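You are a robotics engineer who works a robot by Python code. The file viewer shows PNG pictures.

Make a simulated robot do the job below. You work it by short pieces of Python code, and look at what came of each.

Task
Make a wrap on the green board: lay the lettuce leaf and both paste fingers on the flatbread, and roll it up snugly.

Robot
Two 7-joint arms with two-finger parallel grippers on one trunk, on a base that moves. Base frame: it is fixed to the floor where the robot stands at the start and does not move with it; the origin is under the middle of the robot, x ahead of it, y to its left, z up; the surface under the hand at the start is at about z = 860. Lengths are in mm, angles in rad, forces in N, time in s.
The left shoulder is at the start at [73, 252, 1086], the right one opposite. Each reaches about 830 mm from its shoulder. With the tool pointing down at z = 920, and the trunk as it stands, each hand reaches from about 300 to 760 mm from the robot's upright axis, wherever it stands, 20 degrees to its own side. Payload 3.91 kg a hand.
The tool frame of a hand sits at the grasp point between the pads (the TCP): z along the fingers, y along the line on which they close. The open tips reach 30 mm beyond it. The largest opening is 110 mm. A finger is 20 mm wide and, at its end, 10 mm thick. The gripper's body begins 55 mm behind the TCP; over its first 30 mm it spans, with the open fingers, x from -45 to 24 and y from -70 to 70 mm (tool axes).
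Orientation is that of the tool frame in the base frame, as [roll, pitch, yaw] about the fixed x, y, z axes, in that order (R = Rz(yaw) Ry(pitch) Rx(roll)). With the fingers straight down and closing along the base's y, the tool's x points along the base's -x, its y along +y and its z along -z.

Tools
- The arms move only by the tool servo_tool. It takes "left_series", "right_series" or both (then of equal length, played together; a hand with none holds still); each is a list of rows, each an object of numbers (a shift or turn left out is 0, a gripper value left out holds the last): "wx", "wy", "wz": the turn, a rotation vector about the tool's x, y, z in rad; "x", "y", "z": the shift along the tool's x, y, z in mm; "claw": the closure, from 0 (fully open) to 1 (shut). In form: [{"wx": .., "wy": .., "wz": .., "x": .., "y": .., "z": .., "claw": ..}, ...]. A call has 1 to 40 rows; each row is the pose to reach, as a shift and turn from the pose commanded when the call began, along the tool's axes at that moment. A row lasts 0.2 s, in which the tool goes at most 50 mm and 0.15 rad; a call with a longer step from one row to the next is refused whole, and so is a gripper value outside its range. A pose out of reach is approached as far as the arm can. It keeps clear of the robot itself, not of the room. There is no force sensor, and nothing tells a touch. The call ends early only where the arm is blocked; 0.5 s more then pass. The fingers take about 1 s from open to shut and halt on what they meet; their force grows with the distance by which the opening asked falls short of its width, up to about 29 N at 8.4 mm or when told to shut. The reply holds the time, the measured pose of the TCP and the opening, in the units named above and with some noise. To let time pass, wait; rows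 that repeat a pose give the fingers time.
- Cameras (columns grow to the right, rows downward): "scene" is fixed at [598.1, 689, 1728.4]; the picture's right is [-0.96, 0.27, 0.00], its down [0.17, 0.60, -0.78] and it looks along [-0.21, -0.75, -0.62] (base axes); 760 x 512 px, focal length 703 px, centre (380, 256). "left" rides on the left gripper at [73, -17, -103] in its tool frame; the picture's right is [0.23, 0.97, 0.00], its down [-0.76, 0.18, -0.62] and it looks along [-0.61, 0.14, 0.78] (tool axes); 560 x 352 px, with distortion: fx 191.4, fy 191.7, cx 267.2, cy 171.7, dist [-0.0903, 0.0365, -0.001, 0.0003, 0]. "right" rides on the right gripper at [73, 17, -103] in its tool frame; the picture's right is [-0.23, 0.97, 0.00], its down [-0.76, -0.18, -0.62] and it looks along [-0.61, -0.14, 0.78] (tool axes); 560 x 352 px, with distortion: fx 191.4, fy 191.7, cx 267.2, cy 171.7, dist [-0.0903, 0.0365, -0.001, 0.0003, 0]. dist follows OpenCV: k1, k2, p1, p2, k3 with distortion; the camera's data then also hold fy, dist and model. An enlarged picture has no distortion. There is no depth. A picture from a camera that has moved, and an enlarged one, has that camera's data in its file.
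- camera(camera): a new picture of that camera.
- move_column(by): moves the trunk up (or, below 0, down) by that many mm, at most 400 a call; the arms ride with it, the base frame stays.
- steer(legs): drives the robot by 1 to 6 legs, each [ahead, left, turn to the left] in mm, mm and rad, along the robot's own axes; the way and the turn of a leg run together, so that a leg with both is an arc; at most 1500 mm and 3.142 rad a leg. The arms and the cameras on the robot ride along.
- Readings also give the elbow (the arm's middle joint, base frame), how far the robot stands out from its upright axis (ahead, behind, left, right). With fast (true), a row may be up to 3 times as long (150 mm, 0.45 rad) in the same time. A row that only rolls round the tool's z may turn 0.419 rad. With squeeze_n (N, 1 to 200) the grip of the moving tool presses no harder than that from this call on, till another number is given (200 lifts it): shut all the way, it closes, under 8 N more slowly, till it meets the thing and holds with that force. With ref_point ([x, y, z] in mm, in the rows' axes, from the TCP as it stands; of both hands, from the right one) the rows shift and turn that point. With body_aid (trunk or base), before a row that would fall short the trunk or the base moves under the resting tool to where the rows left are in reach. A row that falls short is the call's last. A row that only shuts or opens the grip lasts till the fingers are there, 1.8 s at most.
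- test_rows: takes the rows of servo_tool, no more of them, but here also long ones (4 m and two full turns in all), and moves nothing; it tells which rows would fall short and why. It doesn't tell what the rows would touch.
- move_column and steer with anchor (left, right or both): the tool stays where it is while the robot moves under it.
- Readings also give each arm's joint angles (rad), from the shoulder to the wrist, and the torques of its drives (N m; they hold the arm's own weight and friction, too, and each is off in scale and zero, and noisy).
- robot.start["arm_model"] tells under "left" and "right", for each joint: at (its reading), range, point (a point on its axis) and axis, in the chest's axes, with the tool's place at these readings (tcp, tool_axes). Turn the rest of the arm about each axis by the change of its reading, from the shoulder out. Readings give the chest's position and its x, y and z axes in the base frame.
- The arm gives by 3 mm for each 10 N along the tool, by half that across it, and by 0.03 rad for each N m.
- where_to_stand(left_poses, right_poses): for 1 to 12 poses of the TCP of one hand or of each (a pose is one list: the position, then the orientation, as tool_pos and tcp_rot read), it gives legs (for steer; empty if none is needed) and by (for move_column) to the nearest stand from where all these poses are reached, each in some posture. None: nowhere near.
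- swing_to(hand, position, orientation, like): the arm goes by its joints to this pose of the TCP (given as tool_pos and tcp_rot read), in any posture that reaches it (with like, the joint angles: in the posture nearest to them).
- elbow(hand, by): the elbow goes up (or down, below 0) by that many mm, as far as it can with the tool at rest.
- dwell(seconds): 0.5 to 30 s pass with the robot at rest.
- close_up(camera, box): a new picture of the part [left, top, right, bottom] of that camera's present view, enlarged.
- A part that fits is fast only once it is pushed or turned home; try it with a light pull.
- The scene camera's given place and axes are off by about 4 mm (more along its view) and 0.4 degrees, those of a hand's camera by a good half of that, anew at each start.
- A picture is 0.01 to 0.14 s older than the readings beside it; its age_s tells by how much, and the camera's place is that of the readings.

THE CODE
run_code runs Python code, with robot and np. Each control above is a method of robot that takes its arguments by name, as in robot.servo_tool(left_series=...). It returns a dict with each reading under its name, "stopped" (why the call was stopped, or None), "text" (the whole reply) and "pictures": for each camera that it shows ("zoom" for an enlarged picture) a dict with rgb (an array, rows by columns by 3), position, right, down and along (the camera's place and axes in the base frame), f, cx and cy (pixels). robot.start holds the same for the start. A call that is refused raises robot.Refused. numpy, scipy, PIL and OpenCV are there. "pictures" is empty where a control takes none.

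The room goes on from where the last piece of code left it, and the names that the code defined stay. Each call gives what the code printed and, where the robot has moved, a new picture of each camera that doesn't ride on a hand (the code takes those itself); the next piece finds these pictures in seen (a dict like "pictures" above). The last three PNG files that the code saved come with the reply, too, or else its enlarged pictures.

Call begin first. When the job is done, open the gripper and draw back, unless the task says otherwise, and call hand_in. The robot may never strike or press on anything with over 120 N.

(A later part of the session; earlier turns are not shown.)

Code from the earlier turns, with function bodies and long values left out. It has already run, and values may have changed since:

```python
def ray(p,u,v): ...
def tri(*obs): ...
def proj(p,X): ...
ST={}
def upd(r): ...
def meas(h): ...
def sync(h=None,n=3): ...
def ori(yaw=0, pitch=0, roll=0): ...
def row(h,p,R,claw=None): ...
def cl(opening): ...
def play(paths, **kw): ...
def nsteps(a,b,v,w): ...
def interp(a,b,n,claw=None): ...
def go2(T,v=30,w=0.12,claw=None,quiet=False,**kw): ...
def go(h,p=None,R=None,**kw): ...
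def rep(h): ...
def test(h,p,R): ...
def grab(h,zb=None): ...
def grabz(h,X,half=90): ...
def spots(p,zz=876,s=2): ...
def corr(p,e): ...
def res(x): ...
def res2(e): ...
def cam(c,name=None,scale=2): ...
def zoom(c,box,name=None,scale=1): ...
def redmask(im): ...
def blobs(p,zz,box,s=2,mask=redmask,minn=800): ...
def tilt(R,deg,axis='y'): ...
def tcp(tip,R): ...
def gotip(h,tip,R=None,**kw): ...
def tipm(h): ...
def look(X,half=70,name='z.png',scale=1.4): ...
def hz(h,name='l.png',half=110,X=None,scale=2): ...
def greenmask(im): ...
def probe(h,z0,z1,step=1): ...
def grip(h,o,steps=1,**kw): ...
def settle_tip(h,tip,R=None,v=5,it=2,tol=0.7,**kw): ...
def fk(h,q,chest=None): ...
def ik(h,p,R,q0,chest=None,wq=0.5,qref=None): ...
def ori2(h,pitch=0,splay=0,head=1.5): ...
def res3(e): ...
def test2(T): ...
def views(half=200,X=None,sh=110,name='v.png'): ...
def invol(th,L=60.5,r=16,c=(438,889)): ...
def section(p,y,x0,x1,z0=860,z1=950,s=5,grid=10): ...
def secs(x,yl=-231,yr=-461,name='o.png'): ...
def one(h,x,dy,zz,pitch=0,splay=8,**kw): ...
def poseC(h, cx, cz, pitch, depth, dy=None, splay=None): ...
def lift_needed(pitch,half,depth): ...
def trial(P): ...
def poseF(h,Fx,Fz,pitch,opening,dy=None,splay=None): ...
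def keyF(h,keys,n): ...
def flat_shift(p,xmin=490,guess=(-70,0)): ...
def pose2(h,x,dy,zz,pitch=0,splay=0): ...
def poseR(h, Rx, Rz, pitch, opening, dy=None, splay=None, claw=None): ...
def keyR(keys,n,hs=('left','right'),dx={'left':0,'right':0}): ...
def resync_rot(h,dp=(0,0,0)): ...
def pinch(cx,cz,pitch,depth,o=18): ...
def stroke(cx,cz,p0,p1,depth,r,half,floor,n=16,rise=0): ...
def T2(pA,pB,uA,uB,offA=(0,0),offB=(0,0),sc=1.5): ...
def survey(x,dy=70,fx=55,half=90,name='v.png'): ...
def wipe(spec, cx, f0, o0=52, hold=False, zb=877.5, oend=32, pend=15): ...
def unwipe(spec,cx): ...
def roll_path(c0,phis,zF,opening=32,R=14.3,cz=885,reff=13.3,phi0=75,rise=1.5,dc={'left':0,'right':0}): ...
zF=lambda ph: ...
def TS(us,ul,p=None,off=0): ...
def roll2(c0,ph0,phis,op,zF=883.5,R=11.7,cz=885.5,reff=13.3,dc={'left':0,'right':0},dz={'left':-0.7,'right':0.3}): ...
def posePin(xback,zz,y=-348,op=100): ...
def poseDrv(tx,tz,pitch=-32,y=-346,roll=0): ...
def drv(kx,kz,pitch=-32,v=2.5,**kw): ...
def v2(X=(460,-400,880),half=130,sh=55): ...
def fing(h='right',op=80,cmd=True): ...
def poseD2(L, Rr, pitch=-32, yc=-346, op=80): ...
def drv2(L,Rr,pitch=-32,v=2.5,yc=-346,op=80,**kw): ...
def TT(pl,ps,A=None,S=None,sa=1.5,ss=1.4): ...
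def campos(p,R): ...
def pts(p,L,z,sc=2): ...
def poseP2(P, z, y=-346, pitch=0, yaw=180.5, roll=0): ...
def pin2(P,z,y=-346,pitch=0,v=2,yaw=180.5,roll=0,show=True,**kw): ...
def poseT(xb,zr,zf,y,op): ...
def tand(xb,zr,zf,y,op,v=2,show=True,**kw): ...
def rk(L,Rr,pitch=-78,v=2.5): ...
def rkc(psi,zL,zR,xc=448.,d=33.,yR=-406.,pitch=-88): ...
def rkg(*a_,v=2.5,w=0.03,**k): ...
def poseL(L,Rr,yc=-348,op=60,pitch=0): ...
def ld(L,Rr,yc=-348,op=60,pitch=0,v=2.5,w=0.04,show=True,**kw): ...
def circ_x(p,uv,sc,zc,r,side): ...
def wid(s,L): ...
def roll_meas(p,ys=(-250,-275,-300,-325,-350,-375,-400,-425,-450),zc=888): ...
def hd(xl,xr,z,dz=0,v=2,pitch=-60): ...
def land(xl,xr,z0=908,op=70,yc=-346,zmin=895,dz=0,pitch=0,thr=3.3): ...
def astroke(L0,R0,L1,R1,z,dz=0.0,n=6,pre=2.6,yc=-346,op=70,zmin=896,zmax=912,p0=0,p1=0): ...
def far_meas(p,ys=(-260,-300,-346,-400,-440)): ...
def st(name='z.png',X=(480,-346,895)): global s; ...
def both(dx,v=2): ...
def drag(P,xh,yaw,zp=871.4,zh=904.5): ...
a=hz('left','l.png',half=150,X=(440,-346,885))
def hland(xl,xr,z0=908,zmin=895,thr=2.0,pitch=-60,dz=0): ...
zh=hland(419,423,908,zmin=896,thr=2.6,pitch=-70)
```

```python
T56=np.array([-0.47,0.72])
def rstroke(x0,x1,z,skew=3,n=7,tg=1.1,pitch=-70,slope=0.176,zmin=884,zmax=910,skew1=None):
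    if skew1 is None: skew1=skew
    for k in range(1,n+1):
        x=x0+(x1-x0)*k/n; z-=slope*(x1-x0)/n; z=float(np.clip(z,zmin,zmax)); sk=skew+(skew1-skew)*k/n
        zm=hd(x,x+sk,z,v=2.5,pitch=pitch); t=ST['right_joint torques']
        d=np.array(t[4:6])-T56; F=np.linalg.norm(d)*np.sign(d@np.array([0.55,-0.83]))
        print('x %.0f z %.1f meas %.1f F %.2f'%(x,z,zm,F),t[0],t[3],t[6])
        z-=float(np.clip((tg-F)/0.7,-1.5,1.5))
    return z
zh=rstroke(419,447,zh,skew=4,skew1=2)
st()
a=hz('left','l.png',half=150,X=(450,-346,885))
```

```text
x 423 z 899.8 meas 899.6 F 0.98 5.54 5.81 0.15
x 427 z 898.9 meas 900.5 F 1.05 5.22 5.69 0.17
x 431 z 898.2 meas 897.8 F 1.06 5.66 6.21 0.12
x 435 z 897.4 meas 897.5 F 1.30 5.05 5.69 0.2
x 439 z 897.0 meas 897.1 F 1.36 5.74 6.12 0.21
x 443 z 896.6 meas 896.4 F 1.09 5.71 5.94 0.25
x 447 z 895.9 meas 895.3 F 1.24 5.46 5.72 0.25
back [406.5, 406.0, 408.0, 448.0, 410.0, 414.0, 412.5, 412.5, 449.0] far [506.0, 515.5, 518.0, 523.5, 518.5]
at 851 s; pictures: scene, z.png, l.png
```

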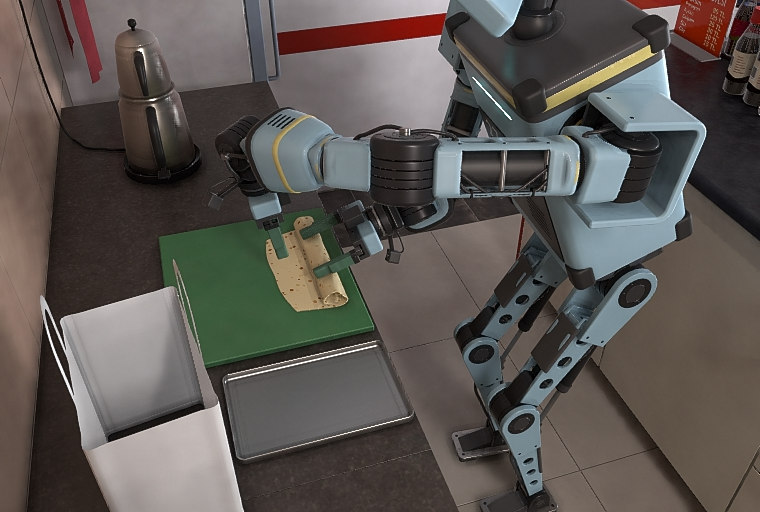

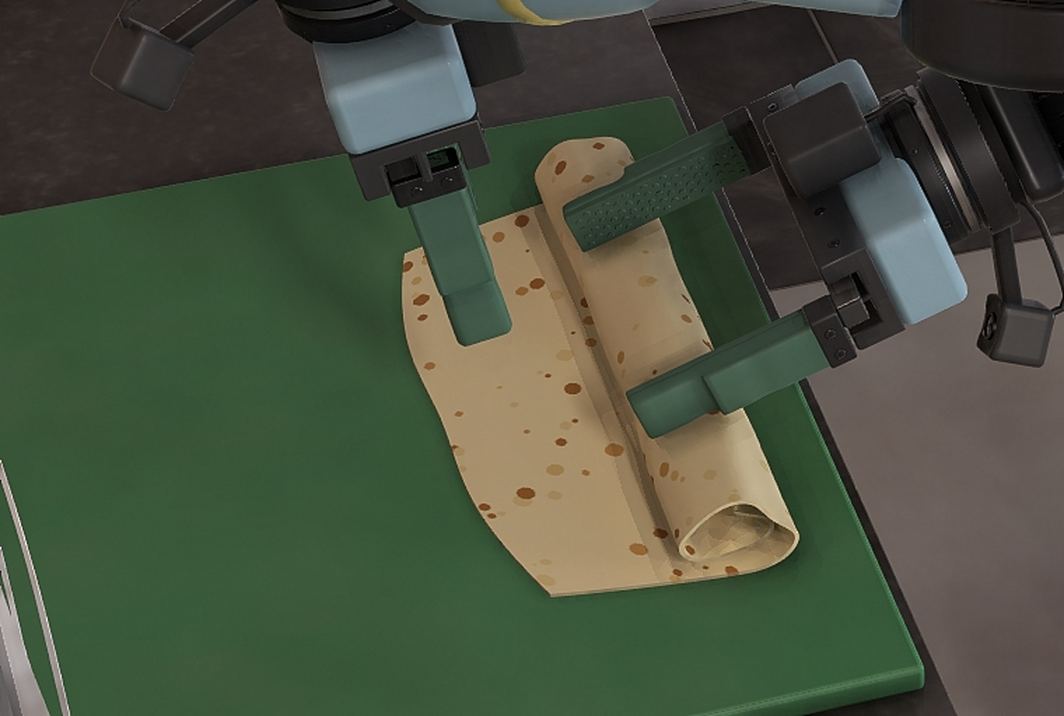

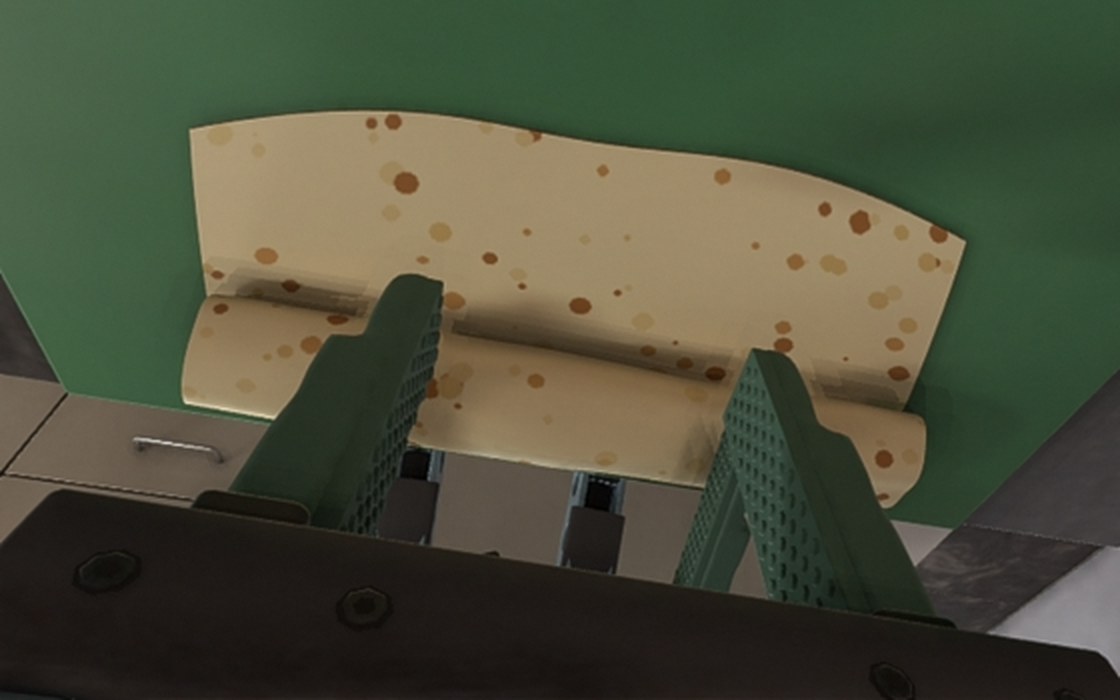

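```python
ld((520,945),(520,945),yc=-346,op=66,v=8,show=False,pitch=10)
zh=rstroke(447,467,zh,skew=2,skew1=0,n=5)
st('z0.png')
zh=rstroke(467,487,zh,skew=0,skew1=-1,n=5,zmin=886)
st()
a=hz('left','l.png',half=150,X=(470,-346,885))
print(campos(*meas('right')[:2]))
```

```text
x 451 z 895.4 meas 896.3 F 0.93 5.93 5.74 0.2
x 455 z 894.5 meas 894.3 F 1.20 5.78 4.85 0.18
x 459 z 893.9 meas 894.3 F 1.16 5.88 5.24 0.15
x 463 z 893.3 meas 893.9 F 1.08 6.15 5.17 0.15
x 467 z 892.5 meas 895.2 F 1.18 5.65 5.04 0.12
back [416.0, 417.0, 418.0, 466.5, 420.5, 421.0, 422.0, 423.0, 467.0] far [505.5, 515.5, 518.5, 503.5, 503.0]
x 471 z 892.0 meas 894.0 F 1.39 5.6 4.58 0.05
x 475 z 891.7 meas 894.3 F 1.56 5.68 3.89 0.06
x 479 z 891.6 meas 893.7 F 1.43 5.66 4.83 0.03
x 483 z 891.4 meas 892.5 F 1.10 6.42 5.63 0.0
x 487 z 890.7 meas 891.2 F 1.05 6.76 5.7 0.0
back [427.5, 429.0, 430.5, 478.0, 431.5, 436.5, 434.5, 434.0, 385.0] far [505.5, 515.5, 518.0, 503.5, 503.5]
[ 342.4  -326.66  875.98]
at 860 s; pictures: scene, z0.png, z.png, l.png
```

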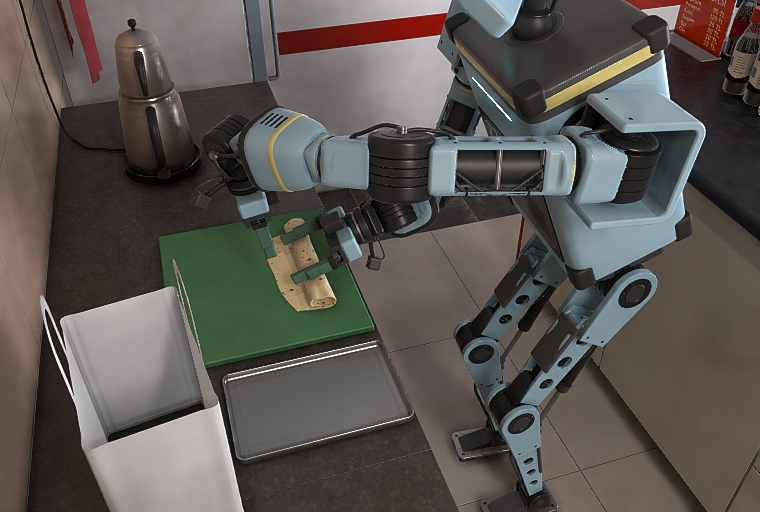

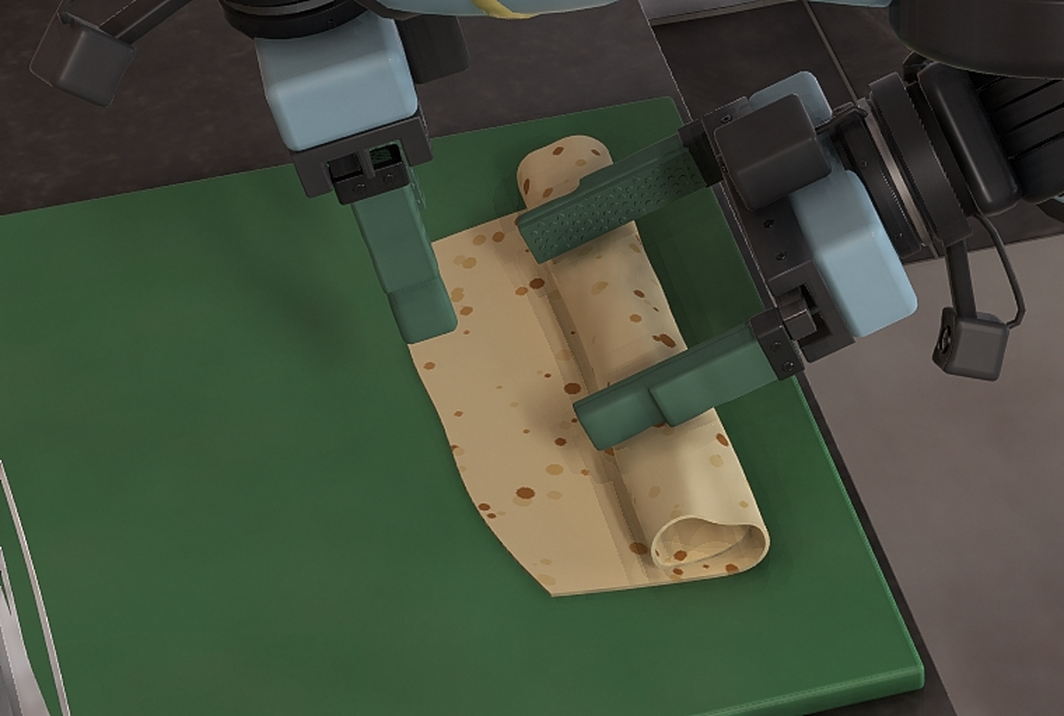

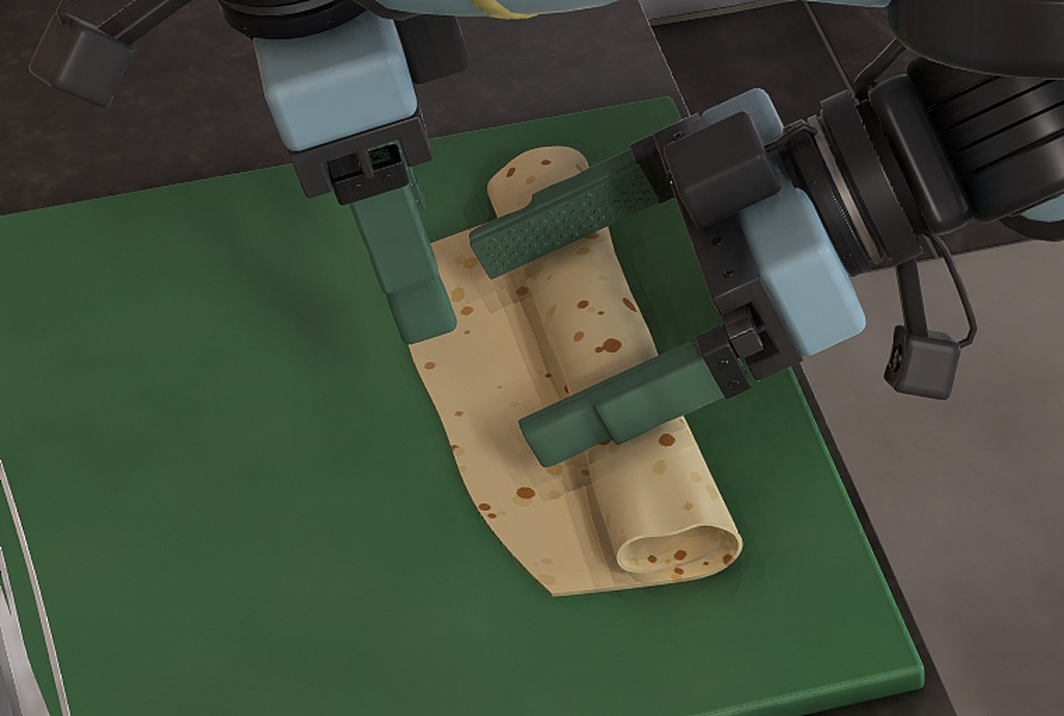

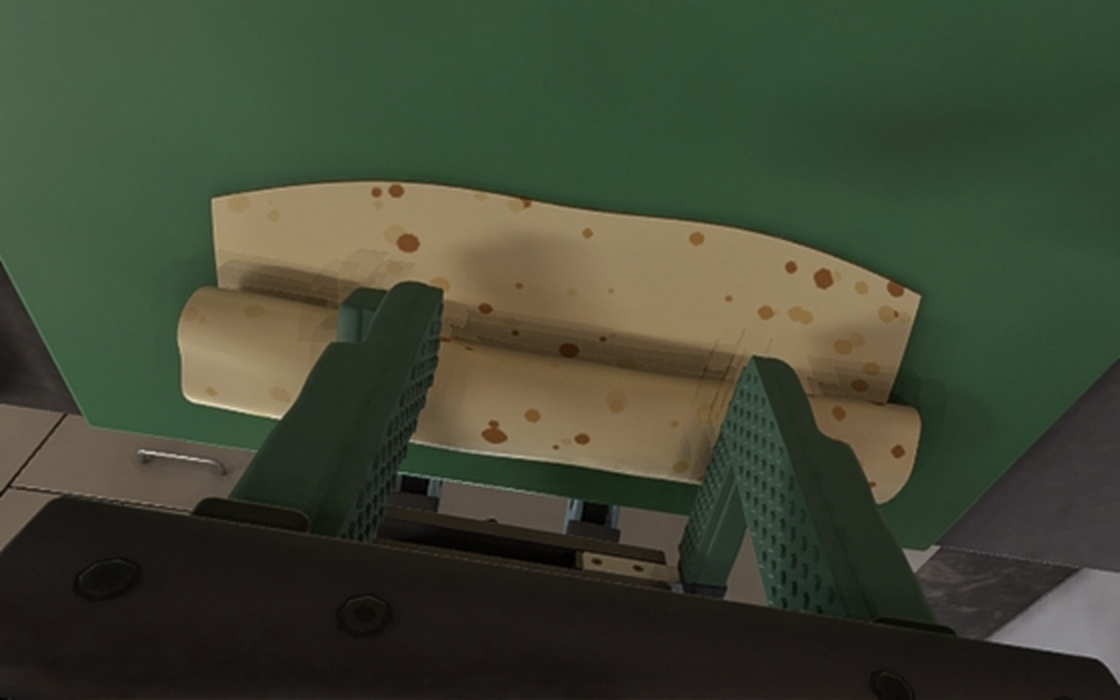

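```python
print('front',pts(a,[(210,288),(300,302),(450,340),(550,360),(650,374),(720,384),(850,400),(905,405)],888))
ld((475,925),(476,925),yc=-346,op=66,v=6,show=False,pitch=18)
ld((455,918),(457,918),yc=-346,op=66,v=4,show=False,pitch=18)
st('z0.png')
z=land(454,457,z0=912,op=66,pitch=18,zmin=898,thr=3.0)
st()
a=hz('left','l.png',half=150,X=(470,-346,885))
```

```text
front [[473.0, -234.0], [475.0, -260.0], [471.0, -307.0], [470.0, -341.0], [472.0, -375.0], [474.0, -399.0], [478.0, -446.0], [480.0, -466.0]]
back [427.0, 429.0, 430.0, 478.5, 431.5, 436.0, 433.5, 433.5, None] far [505.5, 515.5, 518.0, 522.5, 518.0]
land z 910.5 meas 910.6 dT -0.2
land z 909.0 meas 908.5 dT -1.0
land z 907.5 meas 908.4 dT -0.2
land z 906.0 meas 908.0 dT -0.1
land z 904.5 meas 906.2 dT 1.0
land z 903.0 meas 905.7 dT 2.1
land z 901.5 meas 904.4 dT 4.3
back [426.0, 429.0, 430.5, 478.0, 432.0, 437.0, 434.0, 433.0, None] far [505.0, 515.0, 518.0, 522.5, 517.5]
at 869 s; pictures: scene, z0.png, z.png, l.png
```

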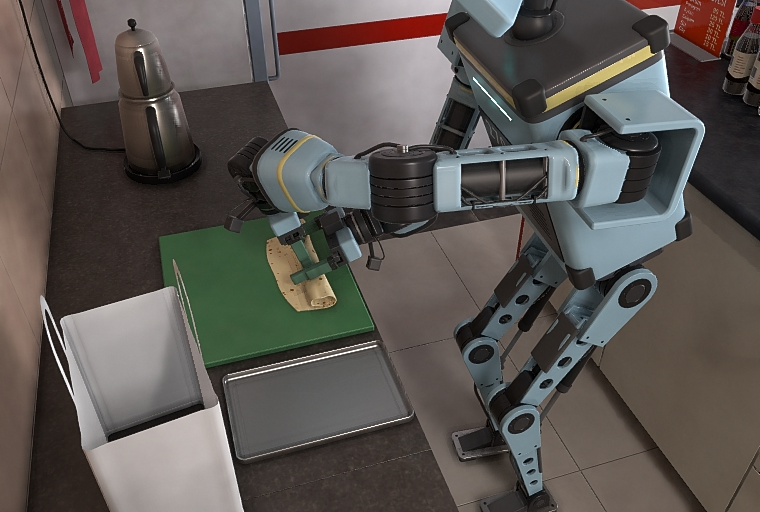

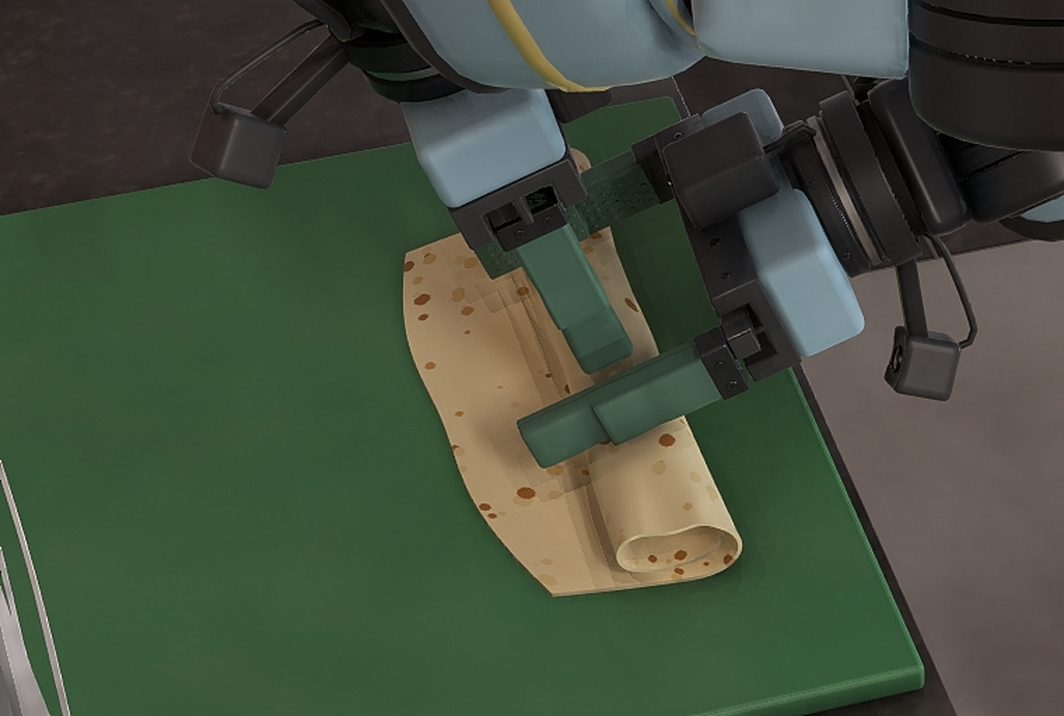

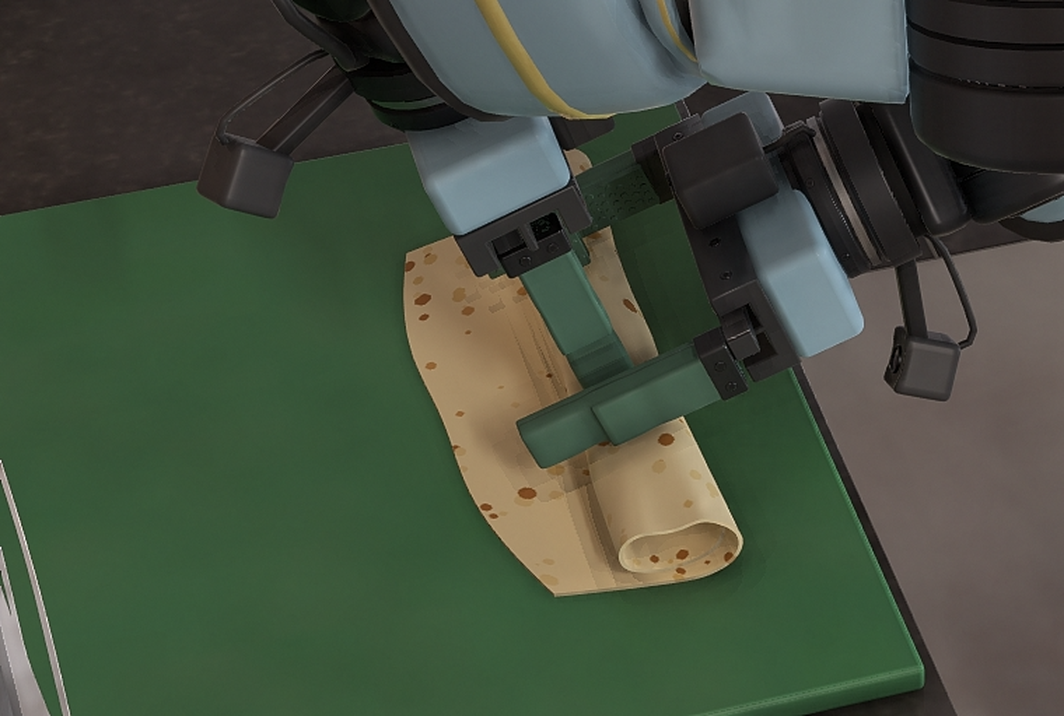

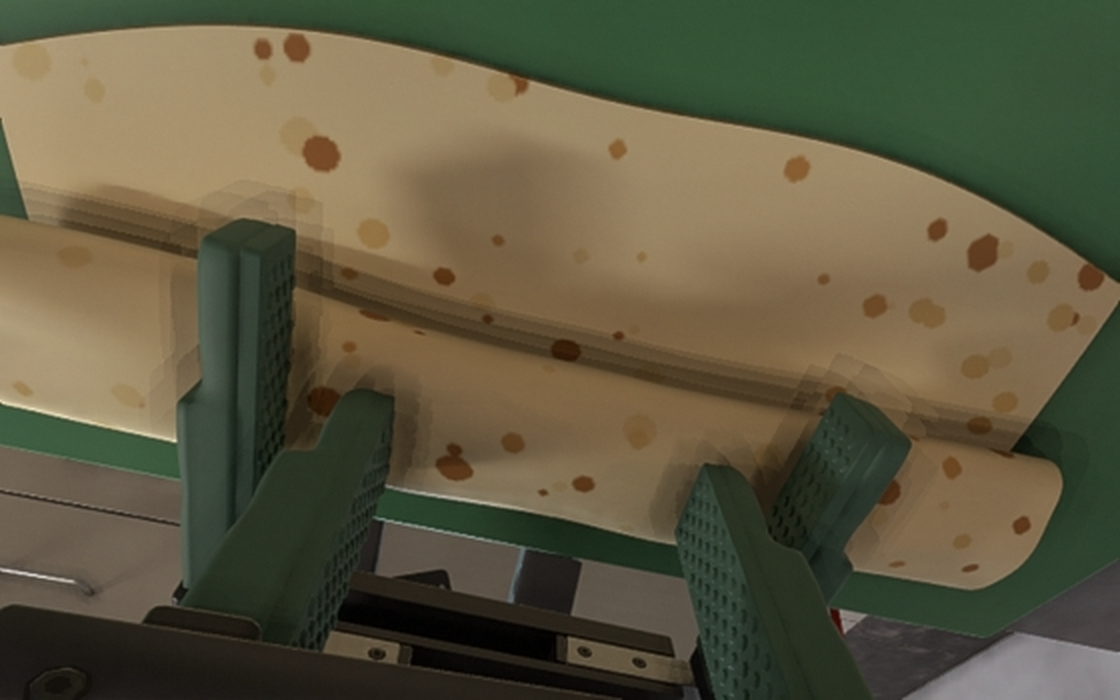

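```python
hd(487,486,897,v=2,pitch=-70); hd(470,470,906,v=4,pitch=-70); hd(440,440,920,v=6,pitch=-68); hd(435,435,922,v=4,pitch=-61)
st('z0.png')
z=astroke(454,457,470,473,z,n=4,op=66,p0=18,p1=18,zmin=893,pre=2.3); st()
a=hz('left','l.png',half=150,X=(470,-346,885))
```

```text
back [427.5, 430.0, 431.5, 432.5, 435.0, 433.0, 433.5, 434.0, 434.5] far [504.5, 514.5, 517.5, 522.0, 517.5]
(458, 461) z cmd 901.5 meas 904.2 18.31 6.32 [0.17, -0.21]
(462, 465) z cmd 901.7 meas 902.7 19.03 7.0 [0.1, -0.25]
(466, 469) z cmd 900.9 meas 903.2 19.35 6.66 [-0.03, -0.19]
(470, 473) z cmd 900.9 meas 902.1 20.07 7.21 [0.16, -0.19]
back [436.0, 438.0, 439.5, 440.0, 439.5, 440.5, 440.5, 440.5, 440.0] far [504.5, 514.5, 517.5, 522.0, 517.5]
at 878 s; pictures: scene, z0.png, z.png, l.png
```

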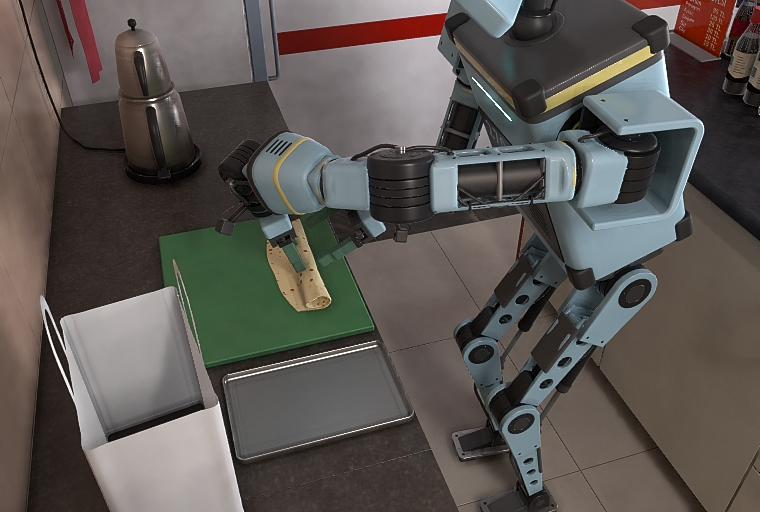

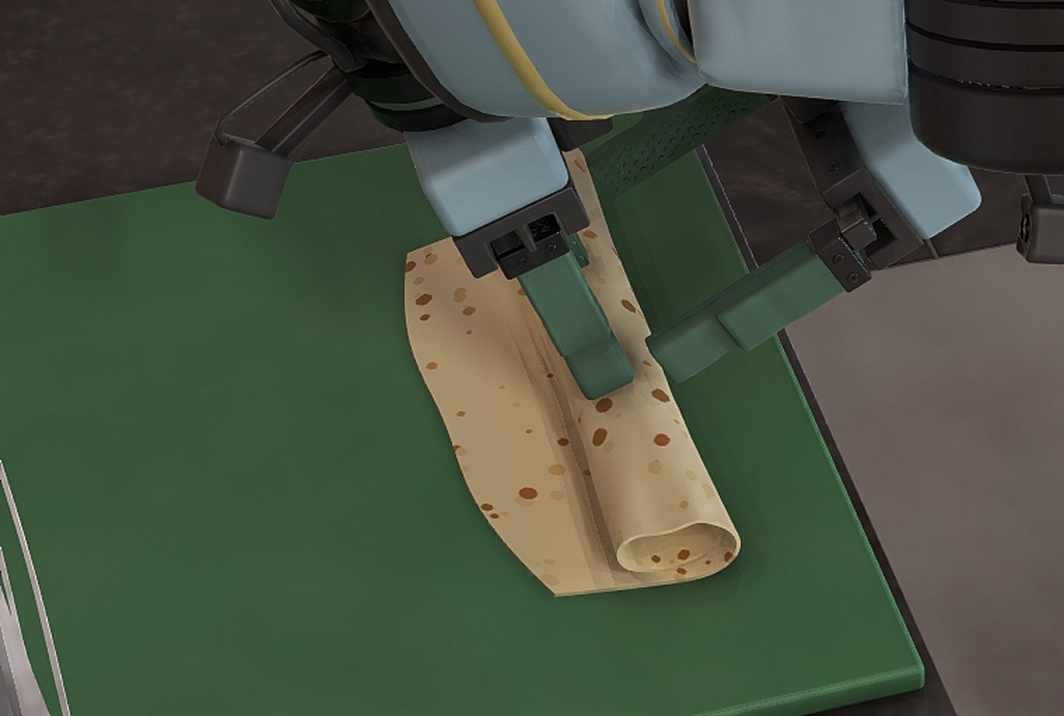

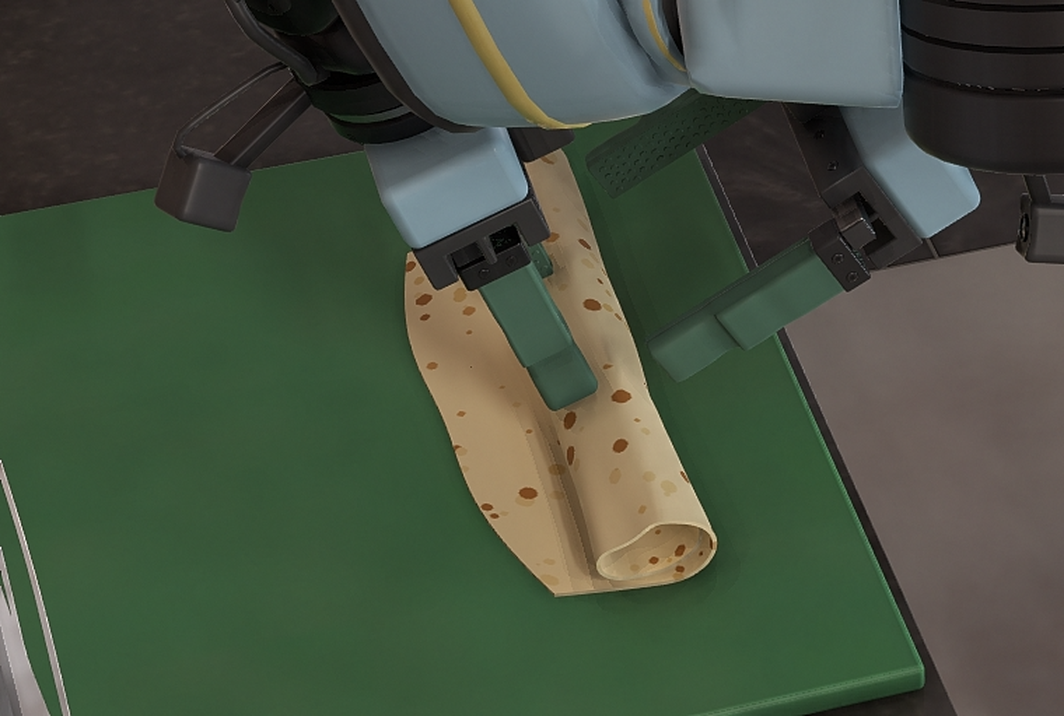

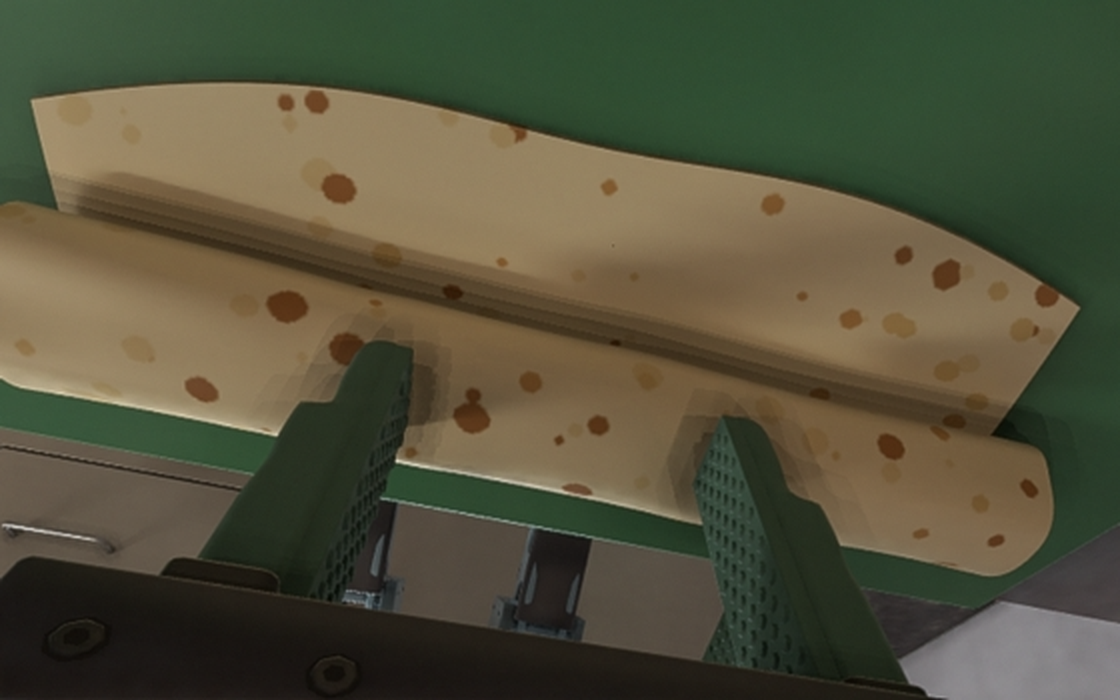

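```python
print('front',pts(a,[(20,203),(150,237),(300,273),(450,310),(600,345),(750,382),(900,417),(1010,440)],888))
z=astroke(470,473,482,485,z,n=3,op=66,p0=18,p1=18,zmin=893,pre=2.3); st()
a=hz('left','l.png',half=150,X=(480,-346,885))
b=hz('right','r.png',half=200,X=(460,-346,885))
```

```text
front [[480.0, -233.0], [479.0, -256.0], [480.0, -286.0], [480.0, -318.0], [480.0, -353.0], [480.0, -390.0], [480.0, -431.0], [482.0, -462.0]]
(474, 477) z cmd 900.3 meas 901.5 19.13 6.81 [0.19, -0.24]
(478, 481) z cmd 899.6 meas 901.0 19.39 6.6 [0.1, -0.15]
(482, 485) z cmd 899.1 meas 900.7 19.8 6.36 [0.12, -0.4]
back [443.5, 444.5, 445.0, 446.5, 445.5, 446.0, 447.5, 447.5, 447.5] far [504.5, 514.5, 517.5, 522.0, 472.5]
at 880 s; pictures: scene, z.png, l.png, r.png
```

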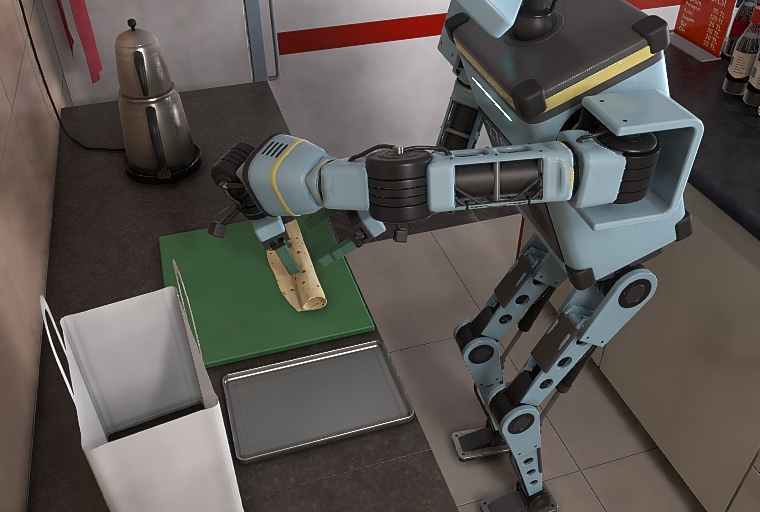

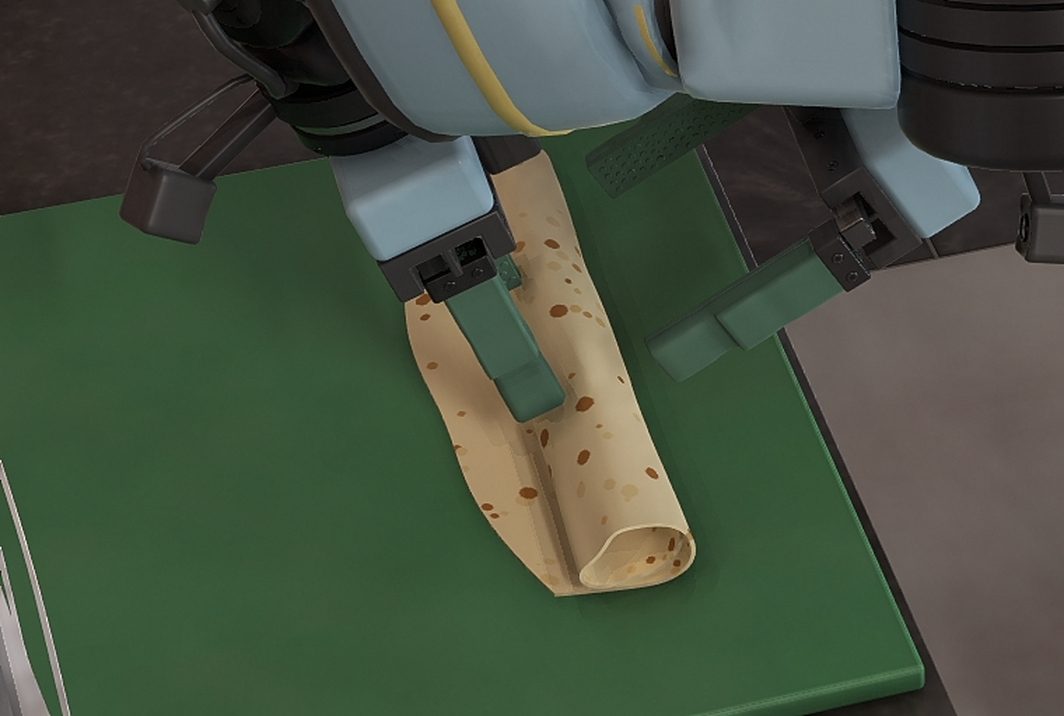

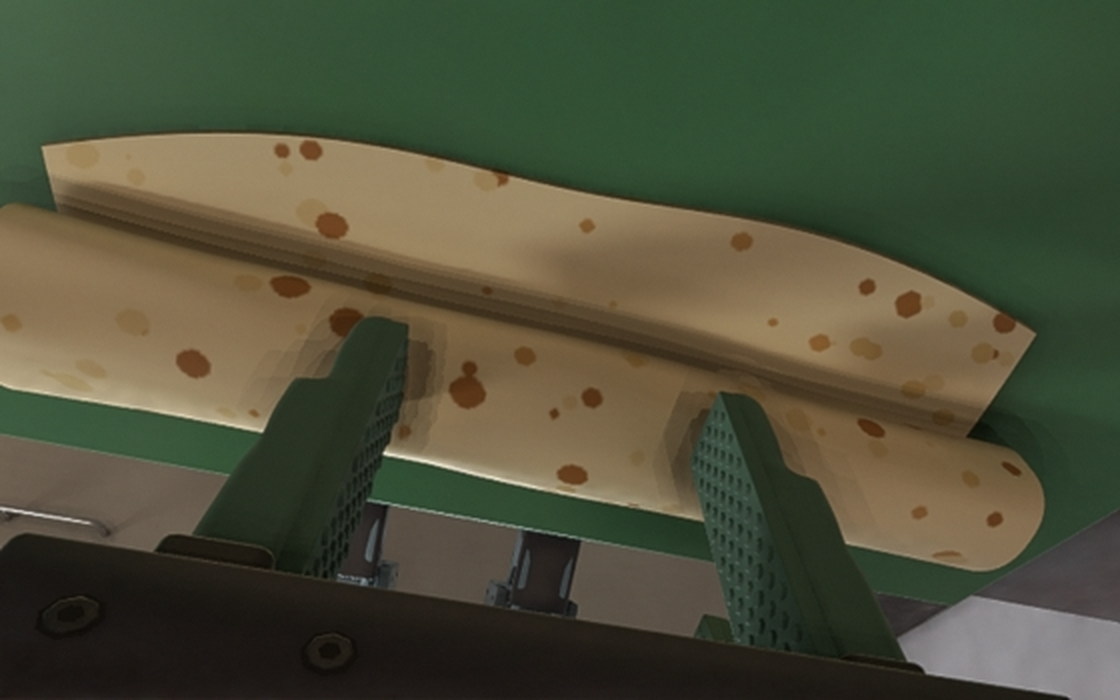

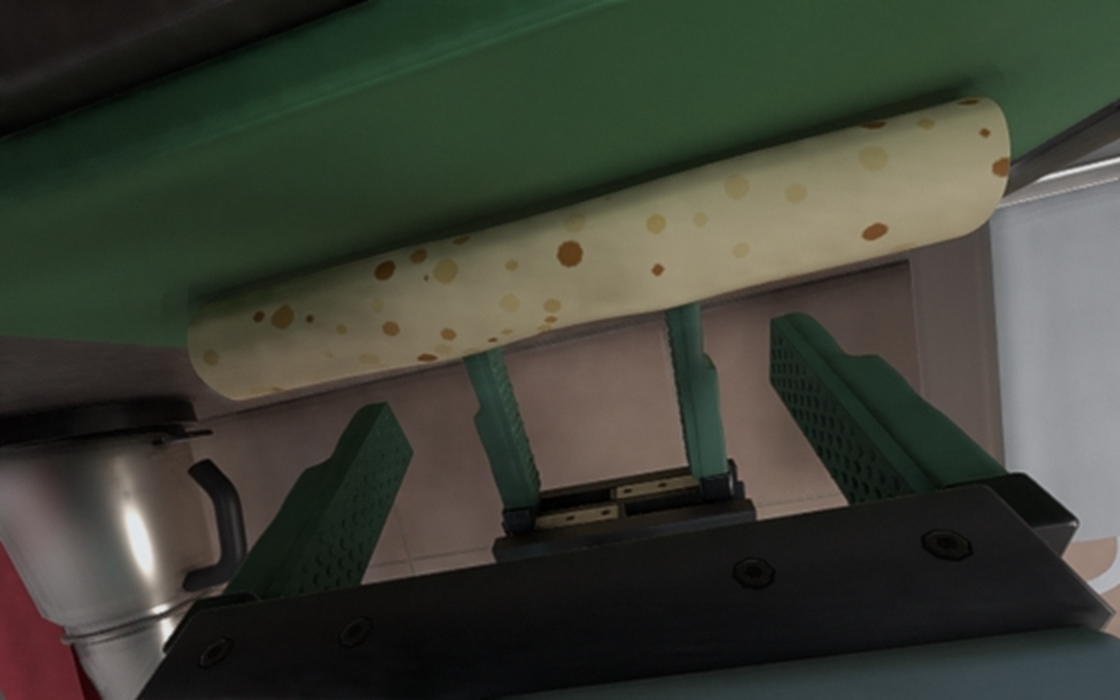

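```python
print('front',pts(a,[(20,205),(150,240),(300,275),(450,310),(600,347),(750,383),(900,420),(990,442)],888))
hd(468,470,916,v=6,pitch=-62)
zh=hland(468,470,910,zmin=897,thr=2.6,pitch=-62)
ld((482,904),(485,904),yc=-346,op=66,v=2,show=False,pitch=18)
ld((490,925),(492,925),yc=-346,op=66,v=4,show=False,pitch=14)
print(test2({'left':poseL((575,965),(575,965),-346,66,0)}))
ld((540,955),(540,955),yc=-346,op=66,v=8,show=False,pitch=6)
st()
a=hz('left','l.png',half=150,X=(480,-346,885))
print(ST['right_joint torques'])
```

```text
front [[490.0, -232.0], [489.0, -256.0], [489.0, -286.0], [490.0, -318.0], [489.0, -353.0], [489.0, -390.0], [489.0, -432.0], [489.0, -458.0]]
hold z 908.5 meas 908.6 dT 0.2 [8.41, -5.05, 1.35, 7.86, -0.37, 0.73, 0.09]
hold z 907.0 meas 905.3 dT 0.1 [8.16, -4.99, 1.53, 8.2, -0.37, 0.71, 0.07]
hold z 905.5 meas 904.9 dT 1.5 [7.62, -4.71, 0.91, 7.33, -0.24, 0.45, 0.05]
hold z 904.0 meas 904.2 dT 3.4 [6.73, -4.46, 0.92, 6.38, -0.05, 0.21, 0.16]
every row is in reach
back [443.5, 444.0, 445.0, 473.0, 445.5, 446.0, 446.5, 446.5, 474.5] far [504.5, 514.5, 517.5, 522.0, 517.0]
[6.74, -4.99, 1.23, 6.46, 0.15, 0.0, 0.14]
at 889 s; pictures: scene, z.png, l.png
```

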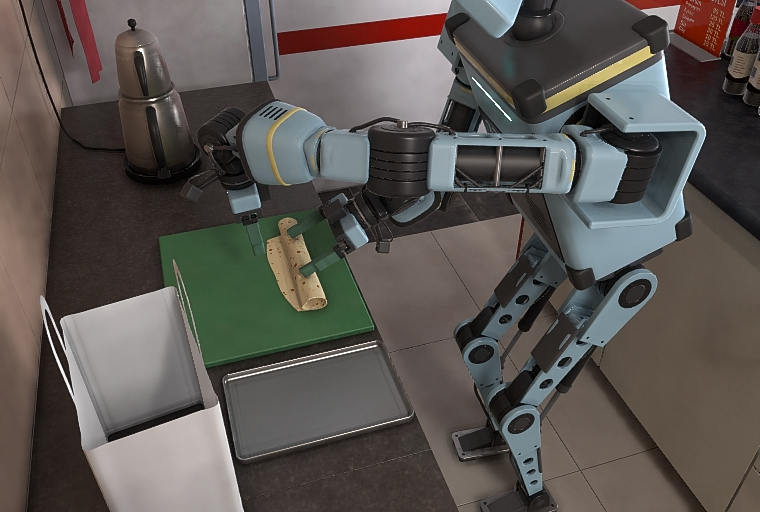

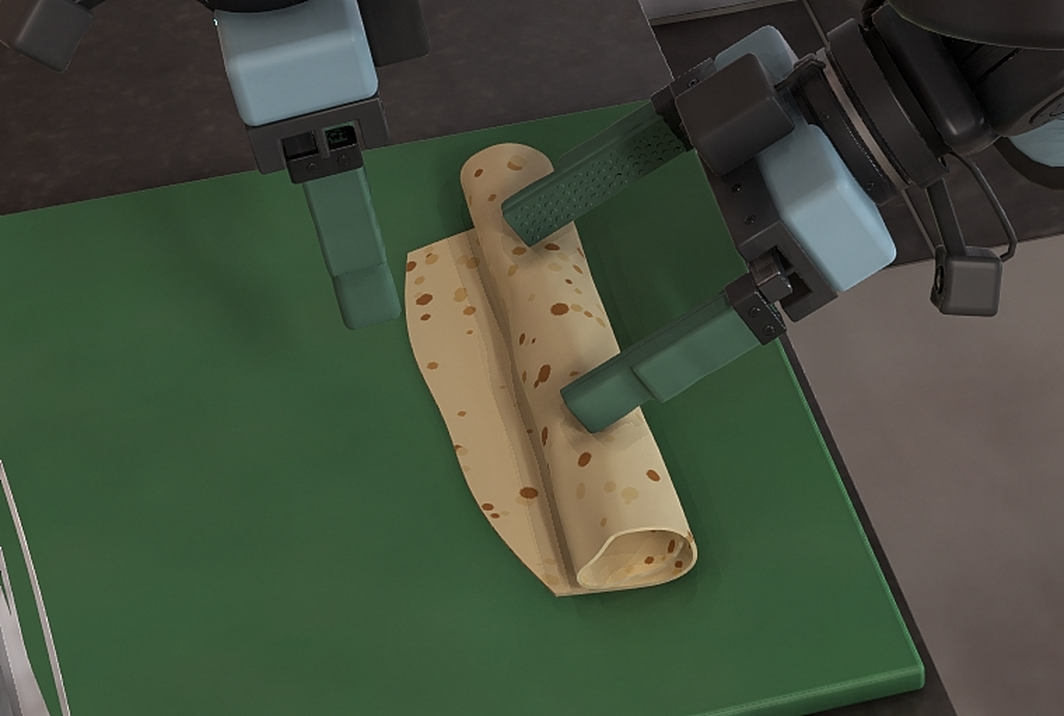

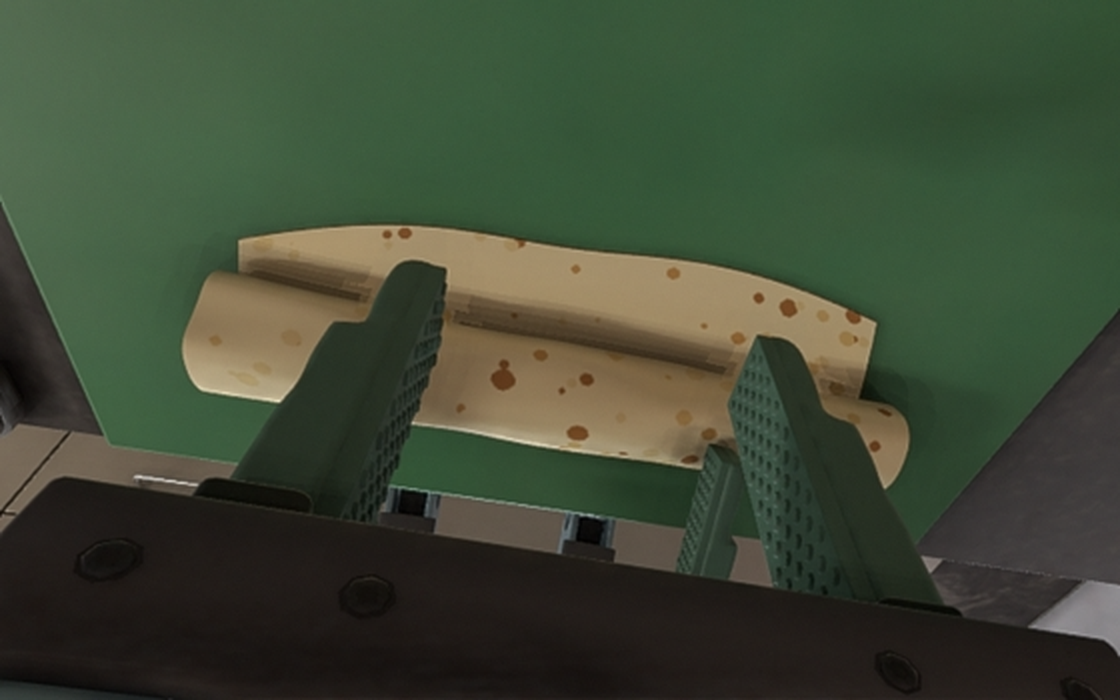

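```python
T56=np.array([-0.37,0.72])
ld((575,965),(575,965),yc=-346,op=66,v=8,show=False,pitch=0)
zh=rstroke(468,488,zh,skew=2,skew1=3,n=5,pitch=-62,slope=0.15,tg=1.0)
st('z0.png')
zh=rstroke(488,508,zh,skew=3,skew1=4,n=5,pitch=-62,slope=0.25,tg=1.0,zmin=888)
st()
a=hz('left','l.png',half=150,X=(490,-346,885))
print(campos(*meas('right')[:2]))
```

```text
x 472 z 903.4 meas 903.3 F 0.87 7.3 5.88 0.16
x 476 z 902.6 meas 902.5 F 0.75 6.79 7.07 0.17
x 480 z 901.7 meas 901.1 F 0.75 6.75 6.89 0.17
x 484 z 900.7 meas 900.9 F 0.76 7.88 6.59 0.15
x 488 z 899.8 meas 900.6 F 0.60 8.03 6.79 0.11
back [453.0, 454.0, 455.0, 497.0, 458.5, 458.0, 457.5, 459.0, 385.0] far [504.0, 514.0, 517.0, 522.0, 517.0]
x 492 z 898.2 meas 898.0 F 0.64 8.46 6.9 0.11
x 496 z 896.7 meas 897.0 F 0.59 8.26 7.1 0.09
x 500 z 895.1 meas 896.2 F 0.72 8.72 6.66 0.02
x 504 z 893.7 meas 894.1 F 0.79 7.7 5.76 0.04
x 508 z 892.4 meas 893.3 F 0.88 7.94 5.32 -0.05
back [462.0, 463.5, 465.0, 509.5, 469.0, 468.0, 469.0, 469.0, None] far [506.5, 514.0, 517.0, 522.0, 517.0]
[ 363.4  -332.79  899.21]
at 898 s; pictures: scene, z0.png, z.png, l.png
```

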